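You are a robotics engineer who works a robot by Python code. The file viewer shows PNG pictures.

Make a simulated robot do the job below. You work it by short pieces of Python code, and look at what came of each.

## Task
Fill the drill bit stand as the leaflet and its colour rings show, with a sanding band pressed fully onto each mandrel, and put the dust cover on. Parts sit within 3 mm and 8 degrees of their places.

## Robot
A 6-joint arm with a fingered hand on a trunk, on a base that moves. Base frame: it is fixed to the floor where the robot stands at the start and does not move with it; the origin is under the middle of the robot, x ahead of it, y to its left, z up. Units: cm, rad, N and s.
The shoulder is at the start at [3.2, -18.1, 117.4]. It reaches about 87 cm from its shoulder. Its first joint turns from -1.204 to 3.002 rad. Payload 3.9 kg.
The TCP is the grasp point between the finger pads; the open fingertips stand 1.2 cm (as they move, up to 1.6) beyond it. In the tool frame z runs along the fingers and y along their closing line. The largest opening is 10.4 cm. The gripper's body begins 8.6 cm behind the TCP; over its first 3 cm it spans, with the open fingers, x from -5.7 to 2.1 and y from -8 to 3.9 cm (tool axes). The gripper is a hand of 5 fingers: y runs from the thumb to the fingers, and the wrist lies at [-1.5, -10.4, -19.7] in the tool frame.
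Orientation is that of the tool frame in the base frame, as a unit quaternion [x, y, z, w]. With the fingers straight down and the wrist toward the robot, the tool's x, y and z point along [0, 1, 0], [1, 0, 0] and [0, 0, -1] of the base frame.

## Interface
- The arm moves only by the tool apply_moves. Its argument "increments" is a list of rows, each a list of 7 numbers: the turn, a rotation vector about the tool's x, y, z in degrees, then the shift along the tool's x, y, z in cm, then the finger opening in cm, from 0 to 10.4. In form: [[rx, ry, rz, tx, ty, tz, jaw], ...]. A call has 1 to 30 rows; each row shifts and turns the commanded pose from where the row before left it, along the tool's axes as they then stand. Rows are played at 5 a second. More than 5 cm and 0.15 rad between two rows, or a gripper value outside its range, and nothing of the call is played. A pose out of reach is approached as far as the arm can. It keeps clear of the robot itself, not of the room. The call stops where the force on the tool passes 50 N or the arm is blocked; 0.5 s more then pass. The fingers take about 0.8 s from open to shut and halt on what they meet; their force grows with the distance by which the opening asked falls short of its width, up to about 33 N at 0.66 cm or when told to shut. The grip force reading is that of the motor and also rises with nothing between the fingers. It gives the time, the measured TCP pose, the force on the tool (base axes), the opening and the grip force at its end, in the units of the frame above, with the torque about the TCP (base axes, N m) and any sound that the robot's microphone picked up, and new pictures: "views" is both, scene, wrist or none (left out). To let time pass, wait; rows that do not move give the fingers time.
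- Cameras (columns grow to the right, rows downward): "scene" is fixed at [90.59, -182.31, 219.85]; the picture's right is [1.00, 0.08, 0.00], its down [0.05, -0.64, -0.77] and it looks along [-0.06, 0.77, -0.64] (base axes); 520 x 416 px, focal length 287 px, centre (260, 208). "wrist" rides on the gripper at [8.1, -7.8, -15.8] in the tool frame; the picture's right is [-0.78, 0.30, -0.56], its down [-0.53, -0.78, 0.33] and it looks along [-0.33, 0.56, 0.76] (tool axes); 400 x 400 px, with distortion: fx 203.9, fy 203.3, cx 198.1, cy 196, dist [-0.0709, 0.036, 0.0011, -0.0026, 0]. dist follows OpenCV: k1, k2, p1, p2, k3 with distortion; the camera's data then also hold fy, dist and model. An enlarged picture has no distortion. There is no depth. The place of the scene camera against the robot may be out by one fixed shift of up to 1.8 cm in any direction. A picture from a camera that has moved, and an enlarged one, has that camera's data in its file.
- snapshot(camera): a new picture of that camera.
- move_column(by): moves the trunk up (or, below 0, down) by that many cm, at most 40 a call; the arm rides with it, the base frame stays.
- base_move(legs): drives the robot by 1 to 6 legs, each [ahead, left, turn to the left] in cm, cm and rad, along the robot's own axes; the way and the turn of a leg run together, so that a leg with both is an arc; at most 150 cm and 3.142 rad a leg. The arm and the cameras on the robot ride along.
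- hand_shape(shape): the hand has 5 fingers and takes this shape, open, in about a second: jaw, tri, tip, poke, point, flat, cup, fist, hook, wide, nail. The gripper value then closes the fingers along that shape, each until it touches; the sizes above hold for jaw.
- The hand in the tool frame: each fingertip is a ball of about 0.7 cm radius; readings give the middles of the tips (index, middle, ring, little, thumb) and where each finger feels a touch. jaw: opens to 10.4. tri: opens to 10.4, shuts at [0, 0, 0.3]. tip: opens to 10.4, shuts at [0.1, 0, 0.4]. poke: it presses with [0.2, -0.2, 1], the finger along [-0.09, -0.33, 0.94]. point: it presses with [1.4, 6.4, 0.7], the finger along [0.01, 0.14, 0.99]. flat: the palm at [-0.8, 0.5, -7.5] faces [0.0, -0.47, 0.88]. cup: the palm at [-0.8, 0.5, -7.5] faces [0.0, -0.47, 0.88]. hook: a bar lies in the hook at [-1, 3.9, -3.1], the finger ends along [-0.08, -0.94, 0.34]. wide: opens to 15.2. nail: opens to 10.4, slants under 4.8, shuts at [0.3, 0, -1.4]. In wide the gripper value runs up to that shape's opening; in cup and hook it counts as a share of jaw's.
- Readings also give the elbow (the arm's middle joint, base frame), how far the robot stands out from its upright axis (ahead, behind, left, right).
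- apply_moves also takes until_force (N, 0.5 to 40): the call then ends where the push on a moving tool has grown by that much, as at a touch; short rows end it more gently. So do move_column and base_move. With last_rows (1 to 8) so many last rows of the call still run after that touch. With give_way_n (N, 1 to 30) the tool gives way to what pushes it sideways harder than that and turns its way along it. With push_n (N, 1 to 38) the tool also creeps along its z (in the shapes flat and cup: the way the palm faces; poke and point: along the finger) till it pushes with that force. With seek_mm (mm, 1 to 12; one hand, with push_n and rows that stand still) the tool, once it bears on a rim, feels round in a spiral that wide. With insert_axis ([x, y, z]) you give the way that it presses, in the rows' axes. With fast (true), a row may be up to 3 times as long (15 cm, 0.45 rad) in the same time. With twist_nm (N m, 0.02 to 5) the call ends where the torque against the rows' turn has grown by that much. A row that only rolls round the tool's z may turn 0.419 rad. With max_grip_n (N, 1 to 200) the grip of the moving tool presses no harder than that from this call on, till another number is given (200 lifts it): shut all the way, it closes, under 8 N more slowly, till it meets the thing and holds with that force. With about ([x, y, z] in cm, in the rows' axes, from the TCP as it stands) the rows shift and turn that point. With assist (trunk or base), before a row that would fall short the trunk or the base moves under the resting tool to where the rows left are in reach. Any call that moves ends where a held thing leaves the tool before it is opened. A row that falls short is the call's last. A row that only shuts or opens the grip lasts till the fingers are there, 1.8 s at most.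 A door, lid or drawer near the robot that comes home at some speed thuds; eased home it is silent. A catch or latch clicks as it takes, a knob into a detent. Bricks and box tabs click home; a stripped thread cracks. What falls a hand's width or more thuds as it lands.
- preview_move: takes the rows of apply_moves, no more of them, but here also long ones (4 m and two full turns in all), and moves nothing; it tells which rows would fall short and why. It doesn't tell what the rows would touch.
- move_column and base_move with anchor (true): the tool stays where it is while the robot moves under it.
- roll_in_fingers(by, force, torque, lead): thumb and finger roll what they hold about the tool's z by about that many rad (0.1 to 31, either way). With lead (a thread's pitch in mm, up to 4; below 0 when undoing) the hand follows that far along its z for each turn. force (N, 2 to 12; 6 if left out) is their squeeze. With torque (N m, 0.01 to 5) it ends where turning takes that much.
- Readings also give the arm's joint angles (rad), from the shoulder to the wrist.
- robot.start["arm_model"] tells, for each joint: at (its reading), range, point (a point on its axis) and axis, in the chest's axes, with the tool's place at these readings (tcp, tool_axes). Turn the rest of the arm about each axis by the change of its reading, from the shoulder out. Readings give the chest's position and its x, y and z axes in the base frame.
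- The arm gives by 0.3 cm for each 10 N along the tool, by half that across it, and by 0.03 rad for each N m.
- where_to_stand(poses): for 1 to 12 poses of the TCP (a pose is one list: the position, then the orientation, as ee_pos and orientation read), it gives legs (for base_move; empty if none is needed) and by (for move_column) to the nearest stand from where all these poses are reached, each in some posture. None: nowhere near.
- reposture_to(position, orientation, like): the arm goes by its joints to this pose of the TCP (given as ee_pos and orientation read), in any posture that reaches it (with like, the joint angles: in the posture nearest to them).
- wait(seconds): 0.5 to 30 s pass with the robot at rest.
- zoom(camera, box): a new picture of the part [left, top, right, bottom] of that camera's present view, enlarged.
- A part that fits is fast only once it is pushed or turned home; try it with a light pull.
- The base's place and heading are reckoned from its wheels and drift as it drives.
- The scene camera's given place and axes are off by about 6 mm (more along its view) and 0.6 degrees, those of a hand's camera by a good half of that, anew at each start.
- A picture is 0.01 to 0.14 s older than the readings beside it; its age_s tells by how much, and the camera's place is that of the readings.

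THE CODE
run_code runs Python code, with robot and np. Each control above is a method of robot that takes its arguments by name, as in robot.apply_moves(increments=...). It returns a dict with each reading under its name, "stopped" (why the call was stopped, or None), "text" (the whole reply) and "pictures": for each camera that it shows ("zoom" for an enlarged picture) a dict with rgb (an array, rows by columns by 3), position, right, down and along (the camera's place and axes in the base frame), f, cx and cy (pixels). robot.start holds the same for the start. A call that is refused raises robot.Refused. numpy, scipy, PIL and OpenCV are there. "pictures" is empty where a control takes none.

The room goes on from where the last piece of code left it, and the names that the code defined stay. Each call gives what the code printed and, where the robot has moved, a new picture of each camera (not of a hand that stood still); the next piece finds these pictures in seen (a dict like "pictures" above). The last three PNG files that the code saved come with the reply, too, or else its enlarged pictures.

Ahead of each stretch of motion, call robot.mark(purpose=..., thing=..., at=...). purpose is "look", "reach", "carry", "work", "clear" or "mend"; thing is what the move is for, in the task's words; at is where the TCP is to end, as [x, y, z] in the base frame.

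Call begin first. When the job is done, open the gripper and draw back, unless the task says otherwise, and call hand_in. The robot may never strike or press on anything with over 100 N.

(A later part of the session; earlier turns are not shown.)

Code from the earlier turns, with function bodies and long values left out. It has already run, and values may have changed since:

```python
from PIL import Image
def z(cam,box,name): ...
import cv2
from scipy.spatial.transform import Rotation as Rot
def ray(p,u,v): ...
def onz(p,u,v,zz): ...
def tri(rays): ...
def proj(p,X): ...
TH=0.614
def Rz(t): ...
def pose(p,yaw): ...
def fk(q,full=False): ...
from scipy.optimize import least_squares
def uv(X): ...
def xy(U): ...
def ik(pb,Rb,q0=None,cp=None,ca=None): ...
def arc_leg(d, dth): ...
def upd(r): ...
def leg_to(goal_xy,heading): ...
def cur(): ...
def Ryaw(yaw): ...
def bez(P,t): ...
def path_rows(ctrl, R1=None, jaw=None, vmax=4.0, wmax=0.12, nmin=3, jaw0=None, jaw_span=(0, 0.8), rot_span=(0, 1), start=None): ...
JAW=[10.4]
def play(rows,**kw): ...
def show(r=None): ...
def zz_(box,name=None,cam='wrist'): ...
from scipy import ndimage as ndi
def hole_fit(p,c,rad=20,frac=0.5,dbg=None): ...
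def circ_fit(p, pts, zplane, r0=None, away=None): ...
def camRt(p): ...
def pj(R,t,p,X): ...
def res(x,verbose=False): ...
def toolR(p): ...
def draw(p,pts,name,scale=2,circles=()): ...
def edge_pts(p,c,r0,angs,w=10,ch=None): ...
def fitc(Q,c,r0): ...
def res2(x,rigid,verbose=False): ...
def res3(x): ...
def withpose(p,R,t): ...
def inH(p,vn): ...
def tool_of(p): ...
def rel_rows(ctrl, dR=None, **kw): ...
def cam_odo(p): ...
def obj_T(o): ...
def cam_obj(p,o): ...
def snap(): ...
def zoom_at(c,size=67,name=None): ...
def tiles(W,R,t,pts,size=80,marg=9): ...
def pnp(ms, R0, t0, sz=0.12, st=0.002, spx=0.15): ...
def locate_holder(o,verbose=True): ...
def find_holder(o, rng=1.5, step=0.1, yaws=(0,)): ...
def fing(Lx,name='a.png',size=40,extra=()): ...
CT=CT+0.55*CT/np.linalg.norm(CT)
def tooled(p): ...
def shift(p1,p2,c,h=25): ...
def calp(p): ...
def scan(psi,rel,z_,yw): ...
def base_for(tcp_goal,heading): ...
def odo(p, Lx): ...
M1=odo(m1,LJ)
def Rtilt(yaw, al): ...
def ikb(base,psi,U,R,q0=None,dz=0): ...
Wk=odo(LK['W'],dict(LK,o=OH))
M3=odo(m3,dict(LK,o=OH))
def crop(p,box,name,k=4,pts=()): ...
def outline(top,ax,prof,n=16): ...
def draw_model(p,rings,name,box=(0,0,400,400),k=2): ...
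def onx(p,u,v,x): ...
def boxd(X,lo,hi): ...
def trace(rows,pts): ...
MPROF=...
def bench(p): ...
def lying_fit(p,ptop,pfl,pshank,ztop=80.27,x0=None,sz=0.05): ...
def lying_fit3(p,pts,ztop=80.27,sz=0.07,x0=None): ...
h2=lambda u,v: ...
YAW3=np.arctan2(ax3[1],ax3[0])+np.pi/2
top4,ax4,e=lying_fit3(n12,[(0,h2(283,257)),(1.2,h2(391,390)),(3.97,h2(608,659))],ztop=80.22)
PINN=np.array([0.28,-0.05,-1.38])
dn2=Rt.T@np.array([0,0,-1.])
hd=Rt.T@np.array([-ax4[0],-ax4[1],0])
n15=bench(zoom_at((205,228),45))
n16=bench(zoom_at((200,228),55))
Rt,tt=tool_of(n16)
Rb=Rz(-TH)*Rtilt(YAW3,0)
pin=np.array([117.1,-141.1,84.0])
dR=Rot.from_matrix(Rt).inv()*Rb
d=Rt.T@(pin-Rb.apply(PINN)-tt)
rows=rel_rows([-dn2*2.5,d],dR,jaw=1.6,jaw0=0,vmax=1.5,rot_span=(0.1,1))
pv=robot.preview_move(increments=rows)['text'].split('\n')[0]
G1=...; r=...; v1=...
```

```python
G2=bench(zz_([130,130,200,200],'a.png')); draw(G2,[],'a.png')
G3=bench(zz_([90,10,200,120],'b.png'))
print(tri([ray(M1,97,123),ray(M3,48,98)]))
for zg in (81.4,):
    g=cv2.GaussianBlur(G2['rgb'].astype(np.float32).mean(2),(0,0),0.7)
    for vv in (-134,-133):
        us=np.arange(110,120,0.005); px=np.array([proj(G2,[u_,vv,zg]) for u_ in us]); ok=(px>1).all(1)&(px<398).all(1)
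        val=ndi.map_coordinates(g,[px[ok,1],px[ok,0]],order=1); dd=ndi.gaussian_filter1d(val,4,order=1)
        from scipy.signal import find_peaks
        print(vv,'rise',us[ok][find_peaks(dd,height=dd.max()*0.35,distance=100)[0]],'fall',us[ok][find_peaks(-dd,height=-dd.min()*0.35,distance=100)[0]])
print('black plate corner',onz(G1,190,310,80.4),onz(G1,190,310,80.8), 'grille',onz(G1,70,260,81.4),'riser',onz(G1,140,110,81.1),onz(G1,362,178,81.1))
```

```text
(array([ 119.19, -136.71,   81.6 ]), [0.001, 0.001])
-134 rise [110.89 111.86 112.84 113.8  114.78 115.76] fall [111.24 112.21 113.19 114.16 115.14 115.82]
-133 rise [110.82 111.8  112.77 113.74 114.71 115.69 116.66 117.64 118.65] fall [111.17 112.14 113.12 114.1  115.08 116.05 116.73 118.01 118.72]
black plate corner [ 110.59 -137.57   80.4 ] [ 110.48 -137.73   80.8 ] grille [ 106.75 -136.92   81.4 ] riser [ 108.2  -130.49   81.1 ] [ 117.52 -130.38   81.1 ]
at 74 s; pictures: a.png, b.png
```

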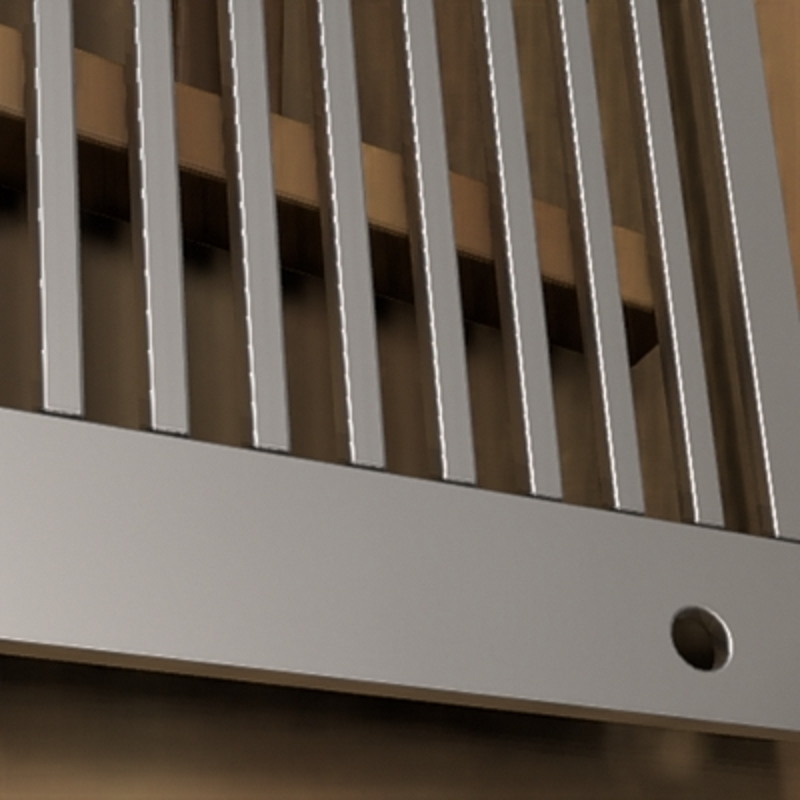

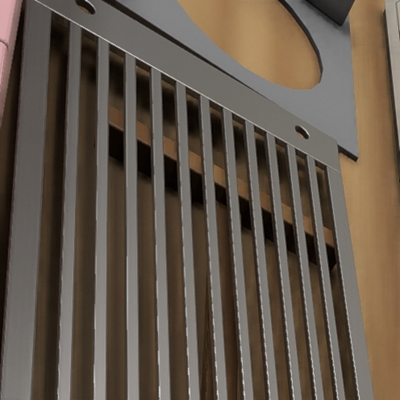

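```python
def projN(p,X):
    v=(X-np.array(p['position']))@np.array([p['right'],p['down'],p['along']]).T; x=v[...,0]/v[...,2]; y=v[...,1]/v[...,2]
    if p.get('dist') is not None:
        k1,k2,p1,p2,k3=p['dist']; r2=x*x+y*y; s=1+k1*r2+k2*r2*r2
        x,y=x*s+2*p1*x*y+p2*(r2+2*x*x), y*s+p1*(r2+2*y*y)+2*p2*x*y
    return p['cx']+p['f']*x,p['cy']+p.get('fy',p['f'])*y
def ortho(p,ur,vr,zz,k=25,grid=None):
    us=np.arange(ur[1],ur[0],-1/k); vs=np.arange(vr[1],vr[0],-1/k)
    X=np.stack([*np.meshgrid(us,vs,indexing='ij'),np.full((len(us),len(vs)),zz)],-1)
    a_,b_=projN(p,X); im=cv2.remap(p['rgb'],a_.astype(np.float32),b_.astype(np.float32),cv2.INTER_CUBIC)
    if grid:
        im=im.copy()
        for u_ in np.arange(np.ceil(ur[0]/grid)*grid,ur[1],grid):
            for v_ in np.arange(np.ceil(vr[0]/grid)*grid,vr[1],grid):
                cv2.drawMarker(im,(int(round((vr[1]-v_)*k)),int(round((ur[1]-u_)*k))),(255,0,0),cv2.MARKER_CROSS,6)
    return im
G4=bench(zz_([50,0,250,200]))
Image.fromarray(ortho(G4,(104,124),(-140,-110),81.4,28,5)).save('a.png')
Image.fromarray(ortho(Wk,(104,124),(-140,-110),81.4,28,5)).save('b.png')
top5,ax5,e=lying_fit3(v1,[(0,np.array([128,151])),(3.97,np.array([364,281]))],ztop=80.27); print(top5,ax5,np.arctan2(ax5[1],ax5[0]),e)
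draw_model(v1,outline(top5,ax5,MPROF),'c.png')
```

```text
[ 116.96 -140.89   80.24] [ 0.89 -0.45  0.11] -0.4665211055252888 [-0.37 -0.15  0.43  0.13 -0.42 -0.57]
at 74 s; pictures: a.png, b.png, c.png
```

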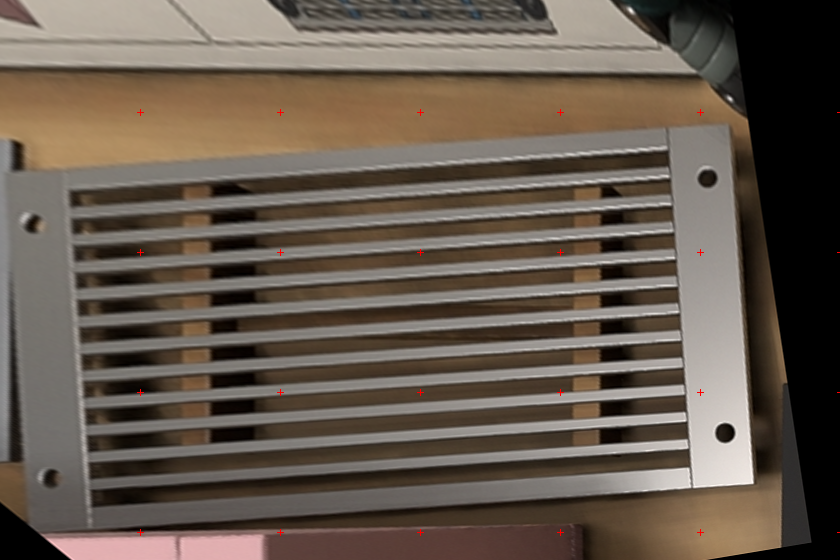

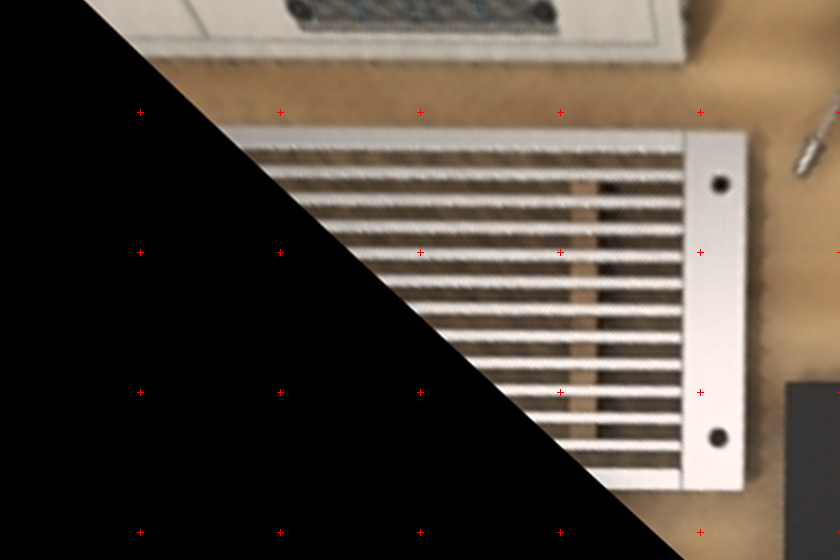

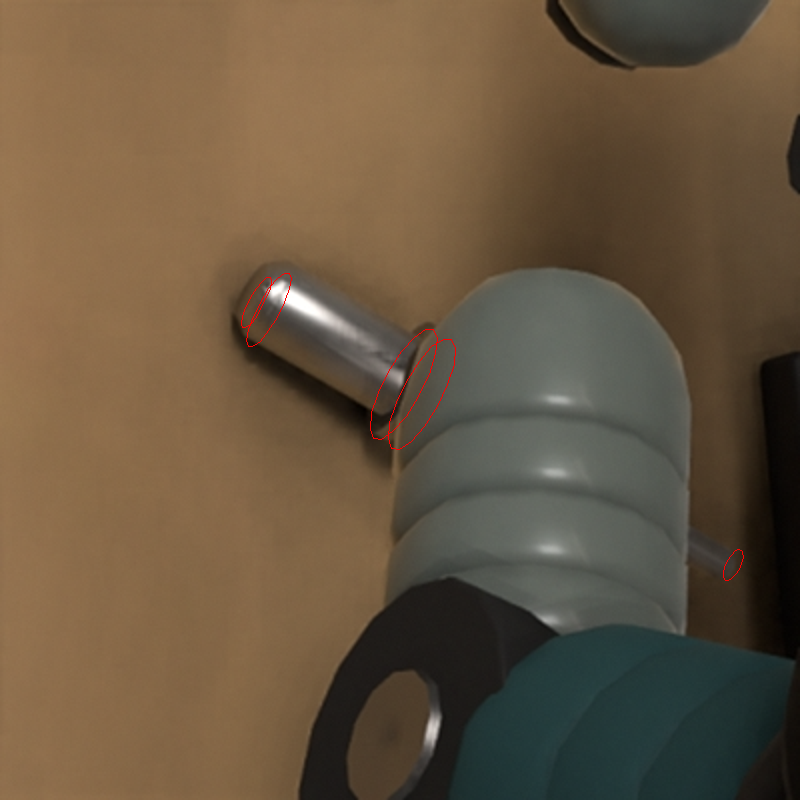

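```python
Rt,tt=tool_of(v1)
YAW5=np.arctan2(ax5[1],ax5[0])+np.pi/2
Rb=Rz(-TH)*Rtilt(YAW5,0); pin=top5+ax5*0.6; pin[2]=80.82+0.35
dR=Rot.from_matrix(Rt).inv()*Rb; d=Rt.T@(pin-Rb.apply(PINN)-tt); print(d,dR.as_rotvec())
rows=rel_rows([[d[0],d[1],d[2]*0.3],d],dR,jaw=1.6,vmax=1.0)+[[0,0,0,0,0,0.12,1.6]]*7
r=play(rows,until_force=3); show(r)
v2=bench(zoom_at((205,226),55)); Rt,tt=tool_of(v2); print('pin',tt+Rt@PINN,'want',pin)
draw_model(v2,outline(top5,ax5,MPROF),'a.png')
```

```text
[-0.54 -0.01  2.94] [ 0.   -0.    0.03]
t 75.8 uv [ 117.91 -141.33   80.2 ] rot [ 0.  -0.   1.1] F [0.5, 0.2, 1.3] open 1.54 grip 0.0 stopped stopped in row 7: the force on the tool changed by as much as was asked; the commanded pose now lies on the row's line, as far along as the tool got tips [0.27, 1.48, -1.37] [0.24, -1.55, -1.56]
{'touch': [None, None, [-3.02, 2.11, -2.73], None, None], "joints allow a turn about the tool's z of": [2.269, -0.349], 'stopped in row 7': "the force on the tool changed by as much as was asked; the commanded pose now lies on the row's line, as far along as the tool got"}
pin [ 117.57 -141.34   81.51] want [ 117.49 -141.16   81.17]
at 76 s; pictures: scene, wrist, a.png
```

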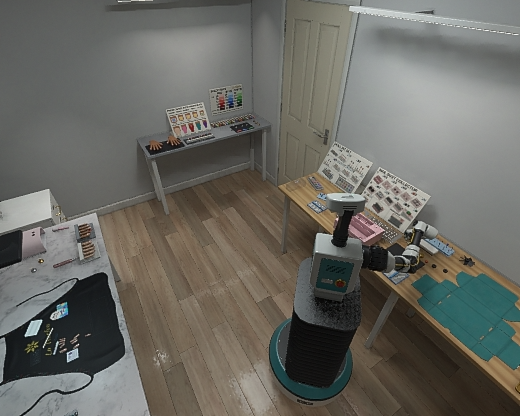

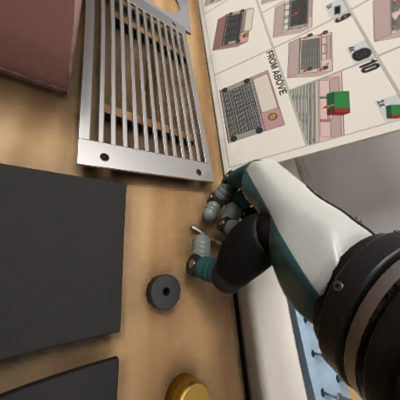

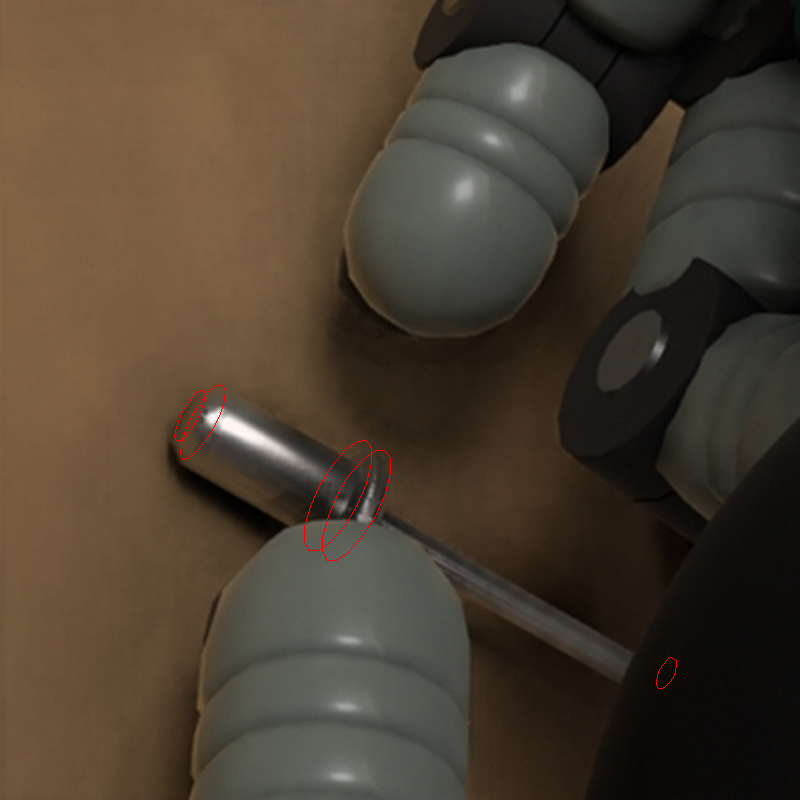

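```python
top6,ax6,e=lying_fit3(v2,[(0,h2(184,418)),(1.27,h2(345,503)),(3.7,h2(628,668))],ztop=80.27); print(top6,ax6,np.arctan2(ax6[1],ax6[0]),e)
Rb=Rz(-TH)*Rtilt(YAW5,0.18); pin=top6+ax6*0.5; pin[2]=80.82+0.3
dR=Rot.from_matrix(Rt).inv()*Rb; d=Rt.T@(pin-Rb.apply(PINN)-tt); print(d,dR.as_rotvec())
dn3=Rb.inv().apply([0,0,-1.])
r=play(rel_rows([[d[0],d[1],-0.1],d],dR,jaw=1.6,vmax=0.5,wmax=0.08,rot_span=(0,0.7))); show(r)
r=play([[0,0,0,*map(float,dn3*0.1),1.6]]*8,until_force=3); show(r)
v3=bench(zoom_at((205,226),55)); Rt,tt=tool_of(v3); print('pin',tt+Rt@PINN,'want',pin)
draw_model(v3,outline(top6,ax6,MPROF),'a.png')
```

```text
[ 116.9  -140.91   80.28] [ 0.88 -0.47  0.12] -0.48953673363251565 [ 0.97 -0.64 -1.39  1.05  0.4  -0.41  0.11  0.05]
[0.06 0.06 0.32] [ 0.   -0.18  0.  ]
t 77.1 uv [ 117.75 -141.41   79.76] rot [-0.16 -0.09  1.09] F [-1.1, -0.5, -0.7] open 1.54 grip 0.0 stopped None tips [0.27, 1.48, -1.37] [0.24, -1.55, -1.56]
{"joints allow a turn about the tool's z of": [2.443, -0.524]}
t 78.8 uv [ 117.83 -141.23   79.51] rot [-0.17 -0.1   1.09] F [-1.4, -0.6, 1.0] open 1.57 grip 0.0 stopped stopped in row 6: the force on the tool changed by as much as was asked; the commanded pose now lies on the row's line, as far along as the tool got tips [0.24, 1.57, -1.4] [0.24, -1.55, -1.56]
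{'touch': [[0.64, 1.14, -0.68], None, [-3.33, 1.78, -2.93], None, None], "joints allow a turn about the tool's z of": [2.269, -0.524], 'stopped in row 6': "the force on the tool changed by as much as was asked; the commanded pose now lies on the row's line, as far along as the tool got"}
pin [ 117.32 -141.03   80.8 ] want [ 117.34 -141.14   81.12]
at 79 s; pictures: scene, wrist, a.png
```

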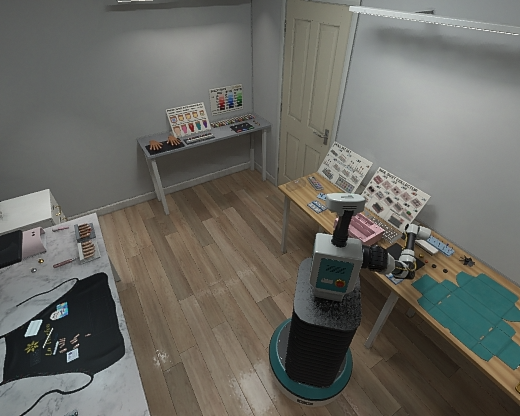

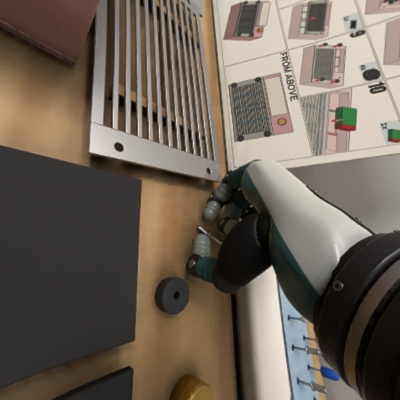

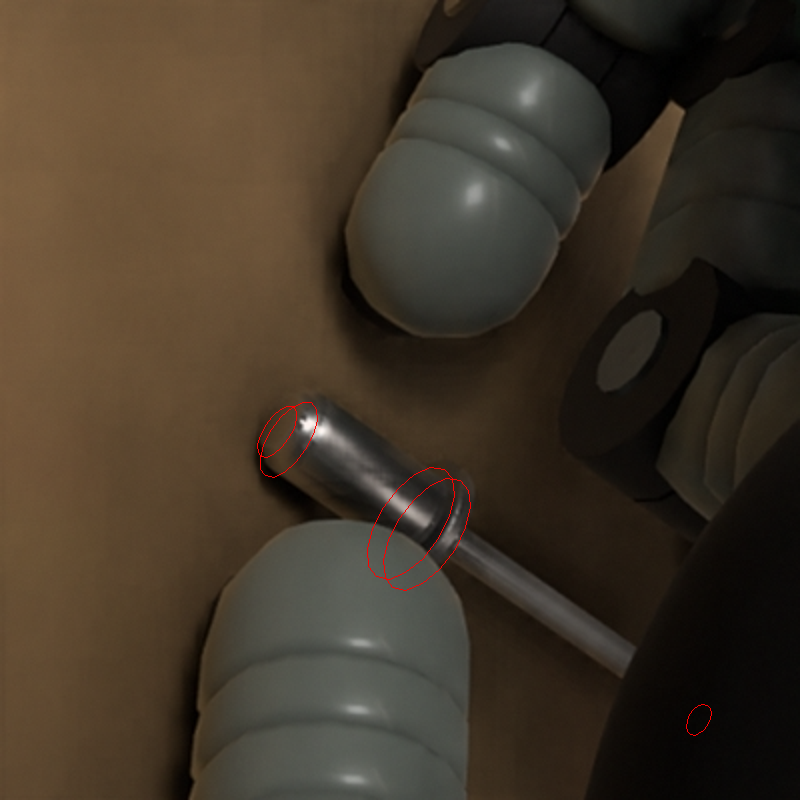

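```python
r=play([[0,0,0,0,0,0,0]]*4,max_grip_n=5,push_n=3); show(r)
v4=bench(zoom_at((205,226),45)); Rt,tt=tool_of(v4); print('pin',tt+Rt@PINN)
v4['rgb']=np.clip(v4['rgb']*1.4,0,255).astype(np.uint8)
draw_model(v4,[],'a.png')
```

```text
t 80.8 uv [ 117.81 -141.04   79.45] rot [-0.17 -0.1   1.09] F [-1.3, -0.6, 2.3] open 0.12 grip 5.5 stopped None tips [0.42, 0.54, -1.41] [0.32, -1.12, -1.53]
{'mean force': [-0.44, 0.88, 2.45], 'touch': [[0.29, 0.19, -0.84], None, None, None, [0.13, -0.51, -0.92]], "joints allow a turn about the tool's z of": [2.269, -0.524]}
pin [ 117.33 -140.93   80.71]
at 81 s; pictures: scene, wrist, a.png
```

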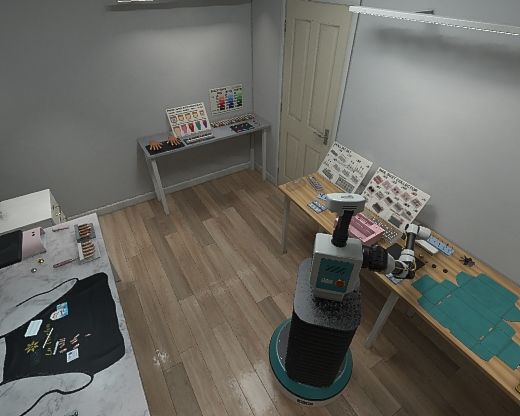

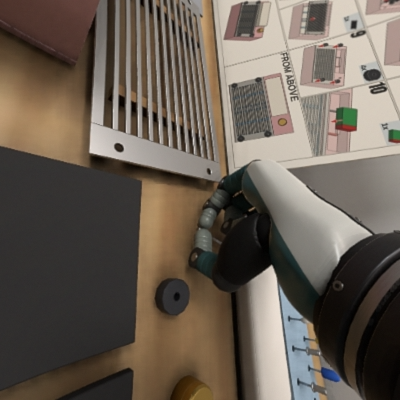

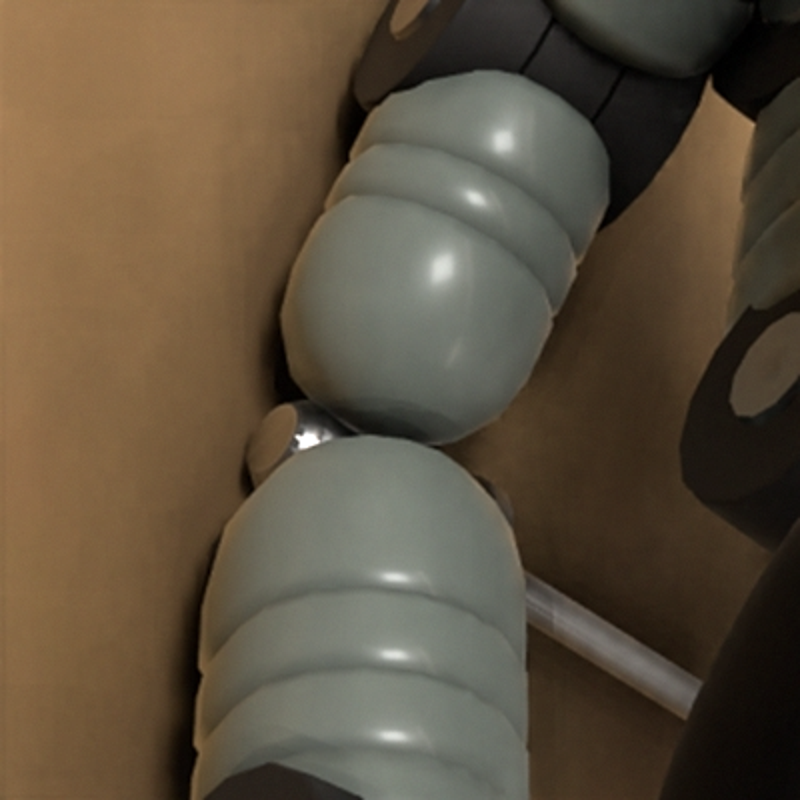

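```python
r=play([[0,0,0,*map(float,-dn3*0.7),0]]*2+[[0,0,0,0,0,0,0]]*9); show(r)
v5=bench(zoom_at((205,228),45)); Rt,tt=tool_of(v5); print('pin',tt+Rt@PINN)
v5['rgb']=np.clip(v5['rgb']*1.4,0,255).astype(np.uint8)
draw_model(v5,[],'a.png')
```

```text
t 83.1 uv [ 117.95 -141.31   80.82] rot [-0.16 -0.09  1.09] F [-0.1, 0.3, 0.0] open 0.04 grip 5.5 stopped None tips [0.42, 0.54, -1.41] [0.32, -1.12, -1.53]
{'mean force': [0.04, 0.02, -0.24], 'touch': [[0.12, -0.02, -0.92], None, None, None, [-0.02, -0.49, -0.86]], "joints allow a turn about the tool's z of": [2.443, -0.698]}
pin [ 117.42 -141.18   82.08]
at 83 s; pictures: scene, wrist, a.png
```

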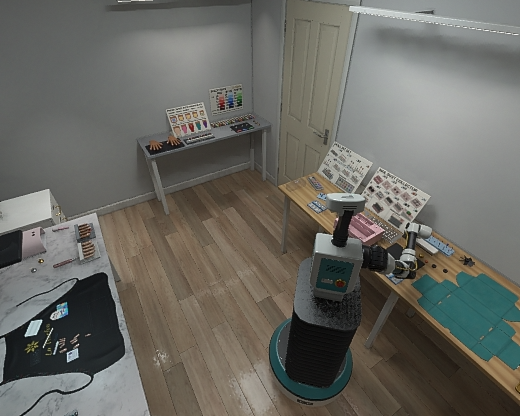

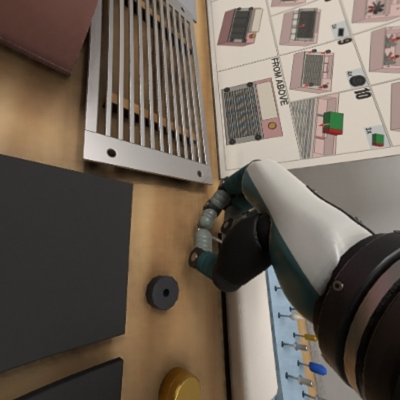

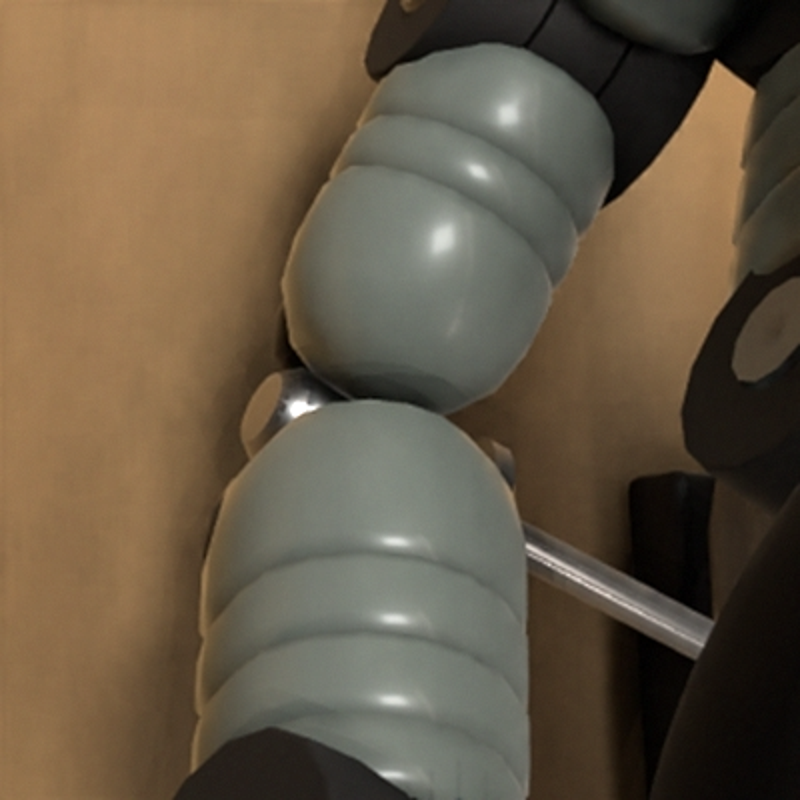

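```python
def held_fit(p,pts,line,s0,y0,z0,g0,sg=0.06):
    def mk(x): 
        a_=np.array([-np.sqrt(1-x[3]**2-x[4]**2),x[3],x[4]]); return x[:3],a_
    def f(x):
        t,a_=mk(x); A=proj(p,t); Bq=proj(p,t+a_*4); nrm=np.array([-(Bq-A)[1],(Bq-A)[0]]); nrm/=np.linalg.norm(nrm); g=t+a_*s0
        return np.r_[np.concatenate([(proj(p,t+a_*s_)-c)/2 for s_,c in pts]),[(c-A)@nrm/0.7 for c in line],(g[1]-y0)/0.07,(g[2]-z0)/0.08,x[3]/0.05,(x[4]-g0)/sg]
    s=least_squares(f,[0.8,y0,z0,0,g0]); return (*mk(s.x),s.fun)
V5=tooled(v5)
topH,axH,e=held_fit(V5,[(0,h2(262,412))],[h2(526,541),h2(705,641)],0.7,-0.25,-0.95,0.05); print(topH,axH,topH+4*axH,e)
draw_model(V5,outline(topH,axH,MPROF),'a.png')
YG=0.065; BETA=0.56
Rb=Rz(-TH)*Rtilt(YG,-BETA); print('axis',Rb.apply(axH))
tipH=topH+4*axH
entry=np.array([117.3,-132.6,81.45]); 
goal=entry+[0,0,1.2]-Rb.apply(tipH); print(goal)
Rt,tt=tool_of(v5)
dR=Rot.from_matrix(Rt).inv()*Rb; L_=lambda X:Rt.T@(np.array(X)-tt)
rows=rel_rows([L_(tt+[0,0,6]),L_(goal+[0,-1,4]),L_(goal)],dR,jaw=0,vmax=2,wmax=0.1,rot_span=(0.12,0.95))
print(trace(rows,[tipH,np.array([-2.9,2.2,-3.5]),np.array([-4.4,1.6,-4.3]),np.array([0.5,4.2,-4.1])]))
print(robot.preview_move(increments=rows)['text'].split('\n')[0])
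```

```text
[ 0.79 -0.25 -0.98] [-1.    0.06  0.01] [-3.2   0.   -0.96] [ 0.97 -1.84 -1.75  0.94  0.62 -0.37  1.26 -0.74]
axis [ 0.12 -0.84 -0.54]
[ 117.09 -129.39   83.53]
[[ 120.6  -142.65   82.66  120.95 -140.34   85.1   121.87 -141.48   86.15  118.79 -136.99   85.08]
 [ 120.6  -142.59   83.11  120.95 -140.29   85.55  121.86 -141.43   86.61  118.79 -136.93   85.53]
 [ 120.59 -142.46   83.66  120.94 -140.15   86.1   121.85 -141.29   87.16  118.78 -136.8    86.08]
 [ 120.56 -142.25   84.26  120.95 -139.96   86.71  121.85 -141.12   87.76  118.82 -136.59   86.72]
 [ 120.49 -142.06   84.78  121.06 -139.9    87.31  121.92 -141.14   88.28  119.13 -136.41   87.49]
 [ 120.38 -141.73   85.27  121.14 -139.71   87.86  121.95 -141.05   88.76  119.44 -136.12   88.24]
 [ 120.23 -141.27   85.68  121.21 -139.42   88.33  121.95 -140.85   89.15  119.76 -135.75   88.91]
 [ 120.06 -140.69   85.99  121.23 -139.04   88.69  121.89 -140.55   89.42  120.07 -135.31   89.48]
 [ 119.85 -140.01   86.2   121.22 -138.59   88.93  121.79 -140.17   89.57  120.36 -134.82   89.94]
 [ 119.62 -139.26   86.3   121.17 -138.08   89.05  121.64 -139.73   89.59  120.63 -134.32   90.26]
 [ 119.36 -138.46   86.3   121.08 -137.53   89.05  121.44 -139.24   89.5   120.86 -133.81   90.46]
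 [ 119.09 -137.62   86.21  120.96 -136.97   88.94  121.2  -138.72   89.3   121.06 -133.31   90.53]
 [ 118.81 -136.77   86.03  120.8  -136.39   88.72  120.92 -138.17   88.99  121.22 -132.83   90.48]
 [ 118.53 -135.93   85.76  120.62 -135.81   88.4   120.62 -137.61   88.58  121.33 -132.38   90.31]
 [ 118.25 -135.12   85.4   120.41 -135.26   87.99  120.3  -137.06   88.09  121.41 -131.97   90.02]
 [ 117.99 -134.38   84.98  120.2  -134.76   87.49  119.98 -136.55   87.53  121.46 -131.63   89.62]
 [ 117.76 -133.73   84.49  120.   -134.33   86.93  119.67 -136.11   86.9   121.48 -131.36   89.14]
 [ 117.55 -133.21   83.95  119.81 -134.01   86.33  119.39 -135.76   86.25  121.48 -131.19   88.6 ]
 [ 117.38 -132.84   83.42  119.64 -133.8    85.73  119.15 -135.53   85.61  121.48 -131.12   88.04]
 [ 117.37 -132.63   83.02  119.64 -133.59   85.32  119.14 -135.32   85.2   121.47 -130.91   87.64]
 [ 117.37 -132.53   82.7   119.63 -133.49   85.01  119.14 -135.22   84.89  121.47 -130.81   87.33]]
every row is in reach
at 83 s; pictures: scene, wrist, a.png
```

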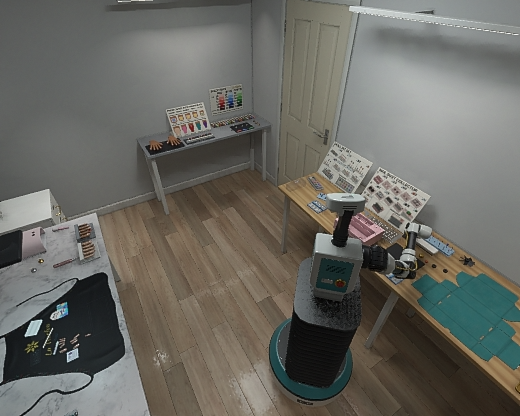

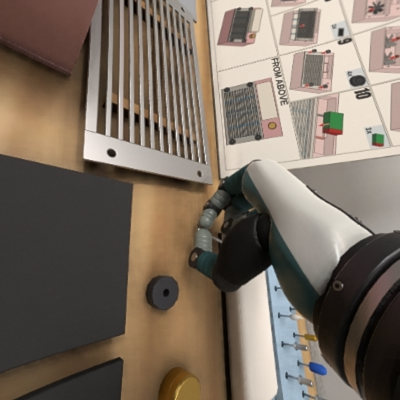

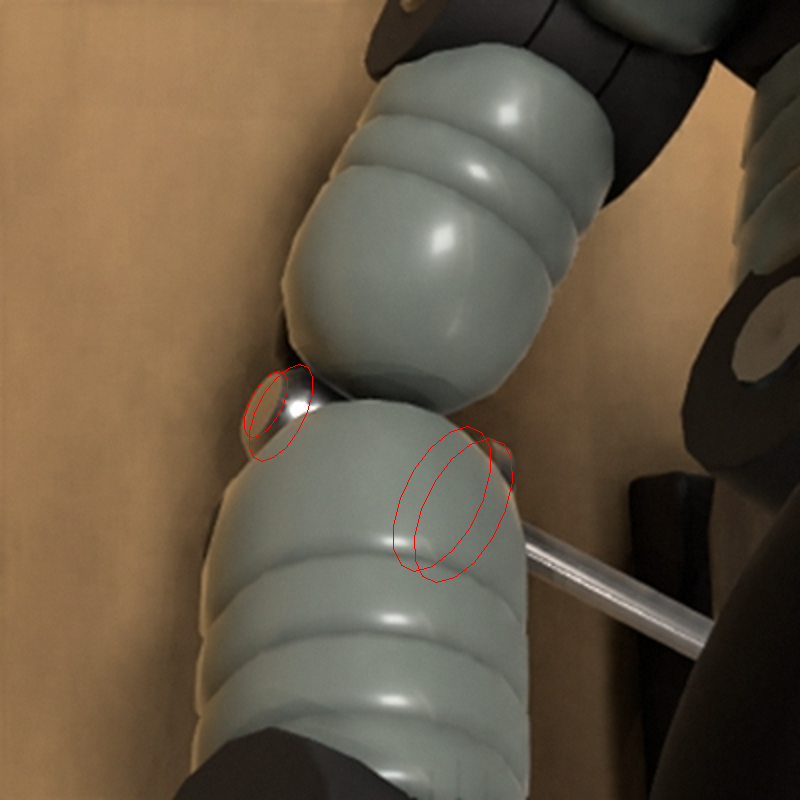

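```python
YG=-0.01
Rb=Rz(-TH)*Rtilt(YG,-BETA); print('axis',Rb.apply(axH))
goal=entry+[0,0,1.0]-Rb.apply(tipH)
dR=Rot.from_matrix(Rt).inv()*Rb
rows=rel_rows([L_(tt+[0,0,6]),L_(goal+[0,-1,4]),L_(goal)],dR,jaw=0,vmax=2,wmax=0.1,rot_span=(0.12,0.95))
r=play(rows); show(r)
g1=bench(zoom_at((205,228),45)); Rt,tt=tool_of(g1); print('tip',tt+Rt@tipH)
draw_model(tooled(g1),outline(topH,axH,MPROF),'a.png')
g2=bench(zz_([120,150,250,280])); Image.fromarray(ortho(g2,(111,121),(-138,-124),81.4,60,1)).save('b.png')
```

```text
axis [ 0.05 -0.84 -0.54]
t 87.9 uv [ 117.18 -129.18   83.21] rot [ 0.55 -0.01 -0.01] F [-0.5, -0.4, -0.8] open 0.02 grip 4.6 stopped None tips [0.45, 0.5, -1.24] [0.32, -0.96, -1.46]
{'touch': [[0.06, 0.05, -0.8], None, None, None, [0.15, -0.55, -0.82]], "joints allow a turn about the tool's z of": [1.396, -1.222]}
tip [ 117.16 -132.34   82.39]
at 88 s; pictures: scene, wrist, a.png, b.png
```

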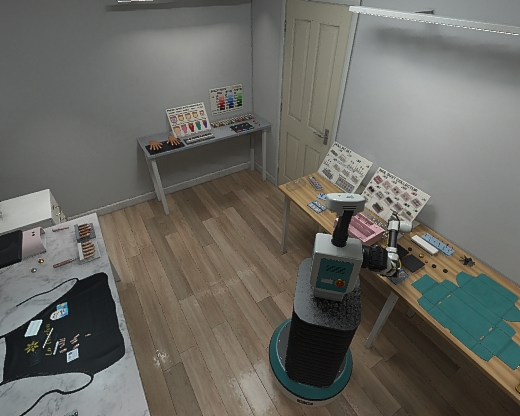

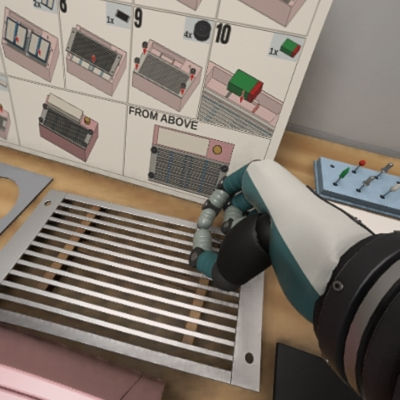

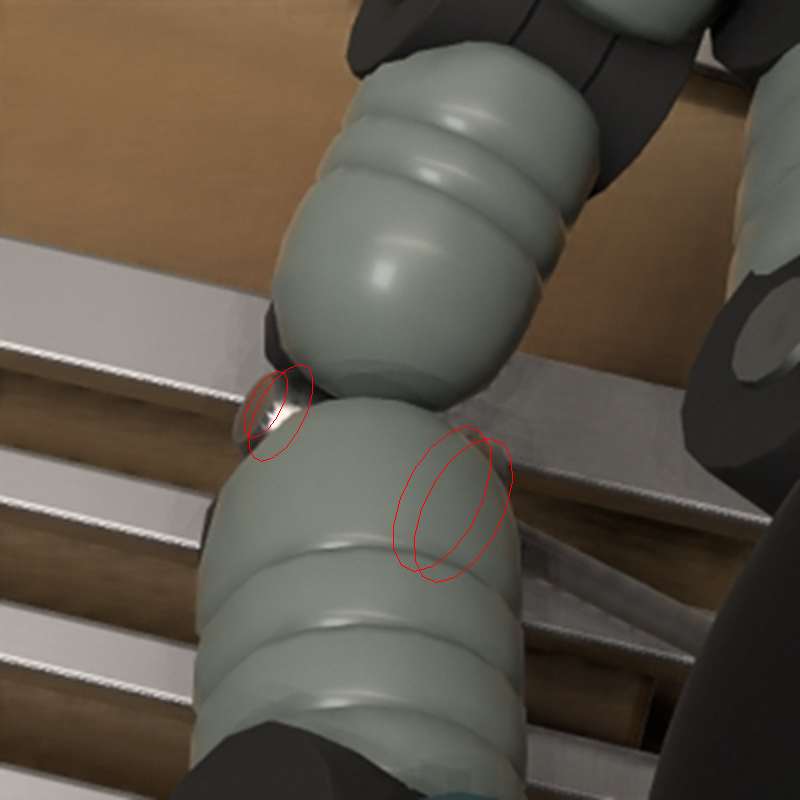

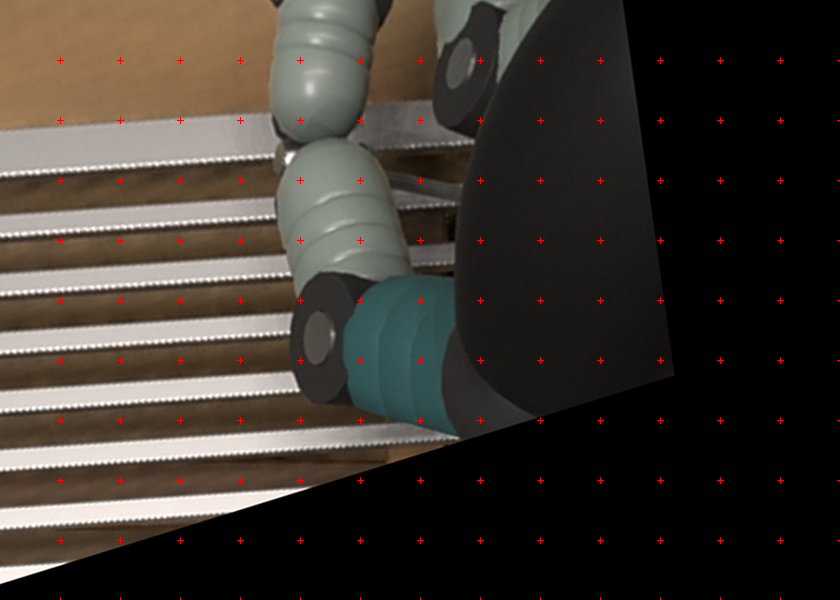

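```python
aW=Rt@axH
p1=np.array([0.14,-0.1,-0.3]); p2=np.array([0.14,-0.1,-1.05]); p3=p2+aW*0.8
rows=rel_rows([Rt.T@p1,Rt.T@p2,Rt.T@p3],jaw=0,vmax=0.4)
r=play(rows,until_force=2); show(r)
g3=bench(zoom_at((208,230),45)); Rt,tt=tool_of(g3); print('tip',tt+Rt@tipH)
g3['rgb']=np.clip(g3['rgb']*1.4,0,255).astype(np.uint8)
draw_model(tooled(g3),outline(topH,axH,MPROF+[(2,0.118),(2.8,0.118)]),'a.png')
```

```text
t 89.6 uv [ 117.27 -129.95   81.65] rot [ 0.55 -0.01 -0.01] F [0.0, -0.4, -0.1] open 0.02 grip 5.2 stopped None tips [0.45, 0.5, -1.24] [0.32, -0.96, -1.46]
{'touch': [[0.05, -0.03, -0.77], None, None, None, [0.23, -0.51, -0.87]], "joints allow a turn about the tool's z of": [1.396, -1.222]}
tip [ 117.29 -133.17   80.81]
at 90 s; pictures: scene, wrist, a.png
```

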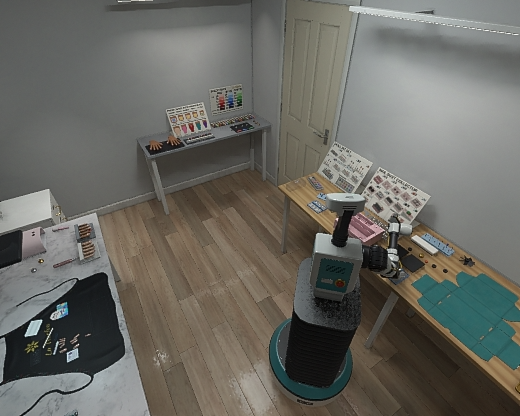

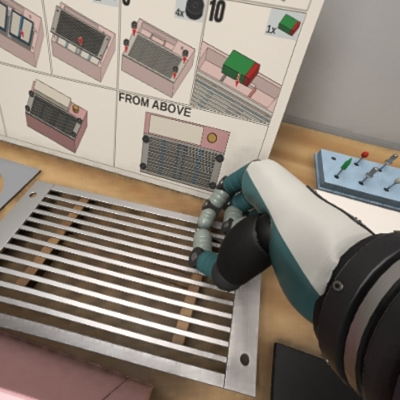

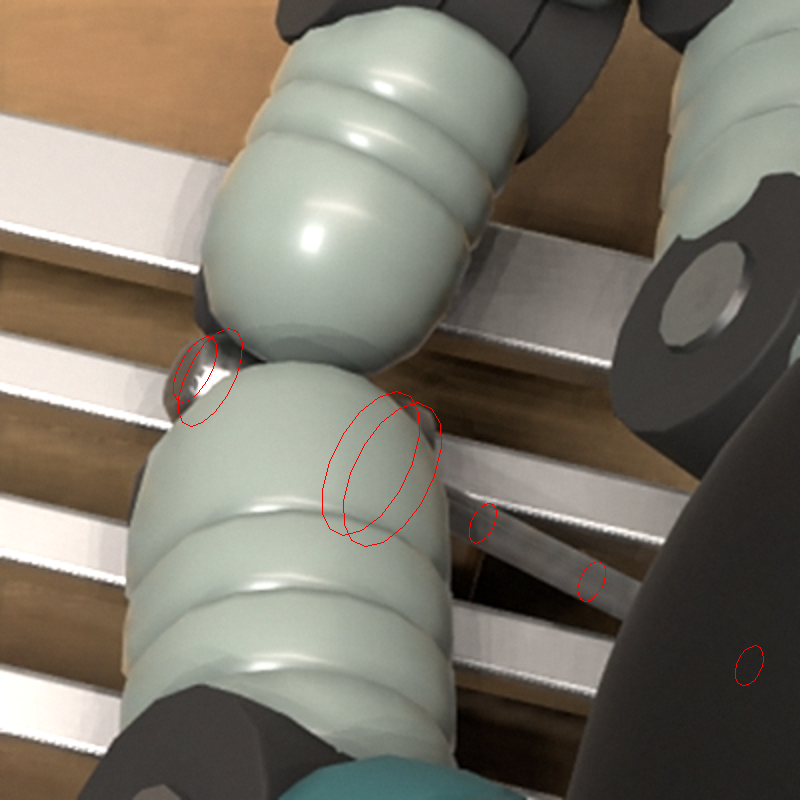

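```python
p3=aW*0.6+np.array([0.03,0,-0.22])
rows=rel_rows([Rt.T@p3],jaw=0,vmax=0.25)
r=play(rows,until_force=2); show(r)
r=play([[0,0,0,0,0,0,0.8],[0,0,0,0,0,0,1.3],[0,0,0,0,0,0,1.7],[0,0,0,0,0,0,1.7]]); show(r)
g4=bench(zoom_at((208,230),50)); Rt,tt=tool_of(g4); print('tip',tt+Rt@tipH)
g4['rgb']=np.clip(g4['rgb']*1.4,0,255).astype(np.uint8)
draw_model(tooled(g4),outline(topH,axH,MPROF+[(2,0.118),(2.8,0.118)]),'a.png')
```

```text
t 91.0 uv [ 117.55 -130.48   81.33] rot [ 0.55 -0.01 -0.01] F [-0.6, 0.8, 1.1] open 0.02 grip 5.0 stopped None tips [0.45, 0.5, -1.24] [0.32, -0.96, -1.46]
{'touch': [[0.13, 0.0, -0.9], None, None, None, [0.16, -0.48, -0.92]], "joints allow a turn about the tool's z of": [1.222, -1.222]}
t 93.0 uv [ 117.64 -130.38   81.33] rot [ 0.55 -0.01 -0.01] F [0.3, 0.2, 0.2] open 1.63 grip 0.1 stopped None tips [0.34, 1.59, -1.37] [0.39, -1.67, -1.44]
{'mean force': [-0.11, 0.18, 0.31], "joints allow a turn about the tool's z of": [1.222, -1.222]}
tip [ 117.56 -133.7    80.38]
at 93 s; pictures: scene, wrist, a.png
```

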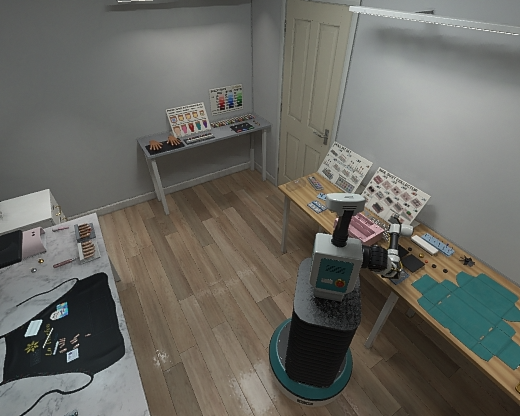

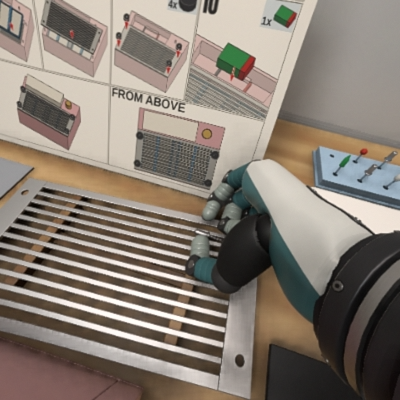

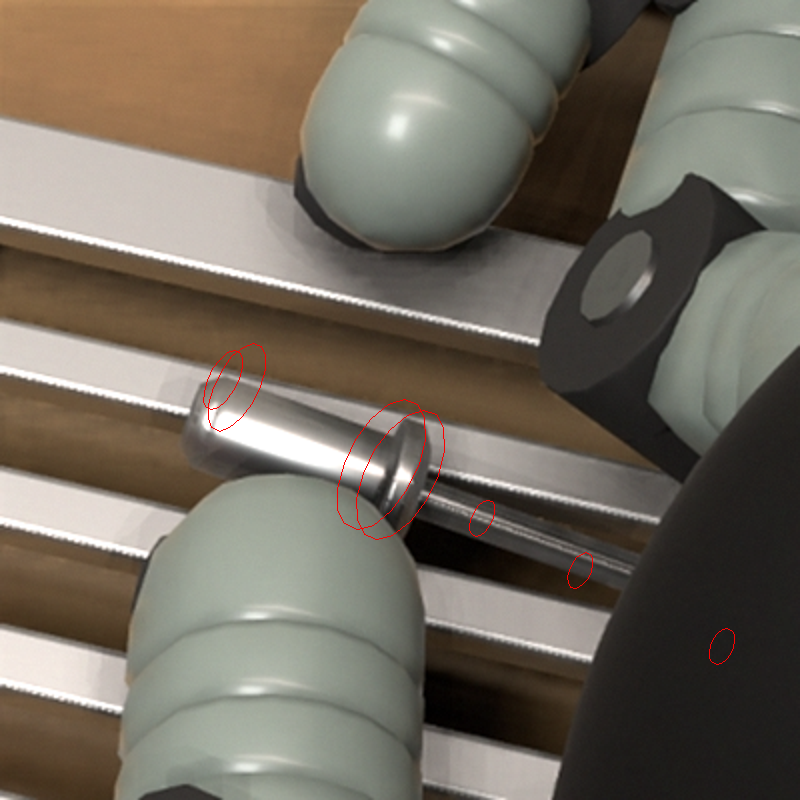

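```python
r=upd(robot.wait(seconds=1.5))
g5=bench(zoom_at((208,230),50)); g5['rgb']=np.clip(g5['rgb']*1.4,0,255).astype(np.uint8)
draw_model(g5,[],'a.png')
g6=bench(zz_([170,200,290,320])); Image.fromarray(ortho(g6,(111,121),(-138,-124),81.4,60,1)).save('b.png')
```

```text
at 95 s; pictures: scene, wrist, a.png, b.png
```

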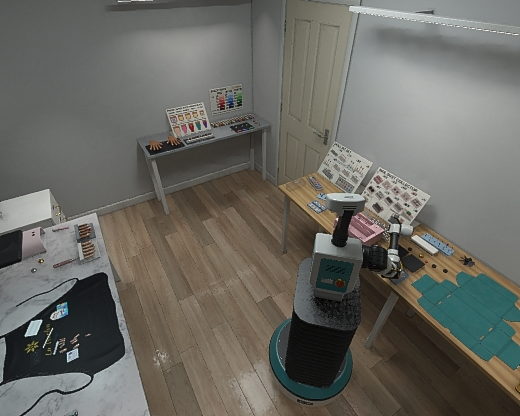

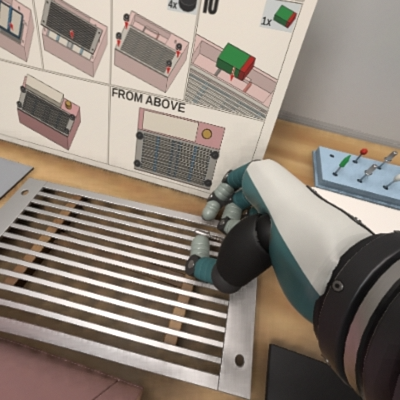

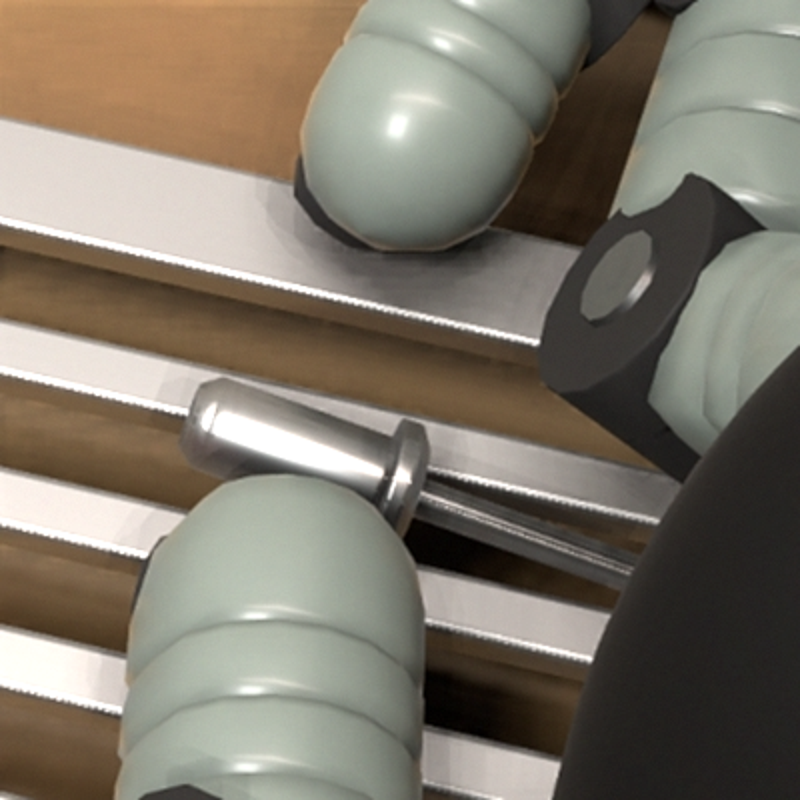

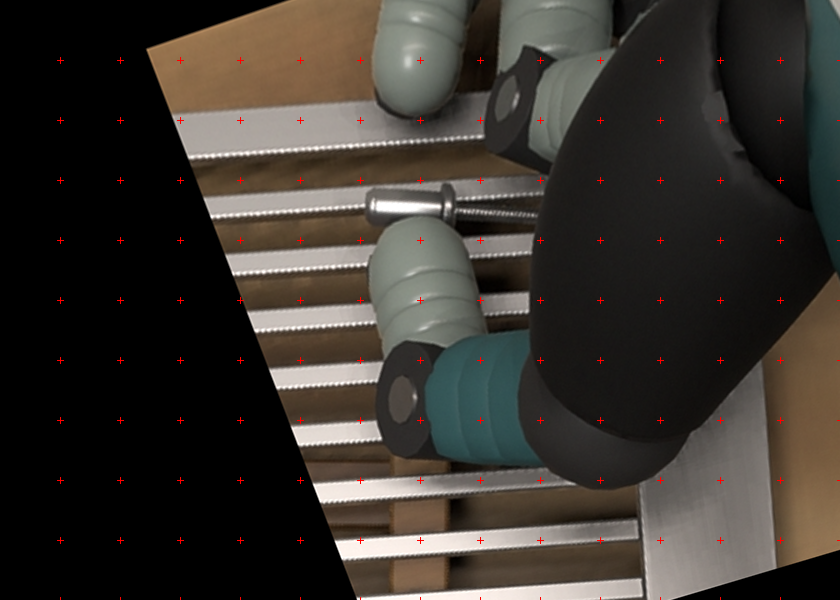

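```python
Rt,tt=tool_of(g5)
Rb=Rz(-TH)*Rtilt(0.065,0.1); dR=Rot.from_matrix(Rt).inv()*Rb; L_=lambda X:Rt.T@(np.array(X)-tt)
rows=rel_rows([L_(tt+[0,0,3.5]),L_([116.8,-130.2,87])],dR,jaw=5,vmax=2,rot_span=(0.15,1),jaw_span=(0.5,1))
print(robot.preview_move(increments=rows)['text'].split('\n')[0])
r=play(rows); show(r)
r=upd(robot.hand_shape(shape='tip')); JAW[0]=10.4; show(r)
g7=bench(zoom_at(proj(bench(snap()),[117.4,-132,81.6]),45)); g7['rgb']=np.clip(g7['rgb']*1.3,0,255).astype(np.uint8)
draw_model(g7,[],'a.png')
```

```text
every row is in reach
t 96.7 uv [ 116.72 -130.02   87.  ] rot [-0.1   0.    0.07] F [0.1, -0.4, 0.0] open 4.95 grip 0.0 stopped None tips [0.12, 3.21, -1.25] [0.0, -3.25, -1.33]
{"joints allow a turn about the tool's z of": [0.873, -1.396]}
t 97.6 uv [ 116.72 -129.99   86.99] rot [-0.1   0.    0.07] F [-0.6, -0.5, 0.1] open 9.07 grip 0.1 stopped None tips [0.14, 5.83, 0.26] [0.03, -5.87, 0.19]
at 98 s; pictures: scene, wrist, a.png
```

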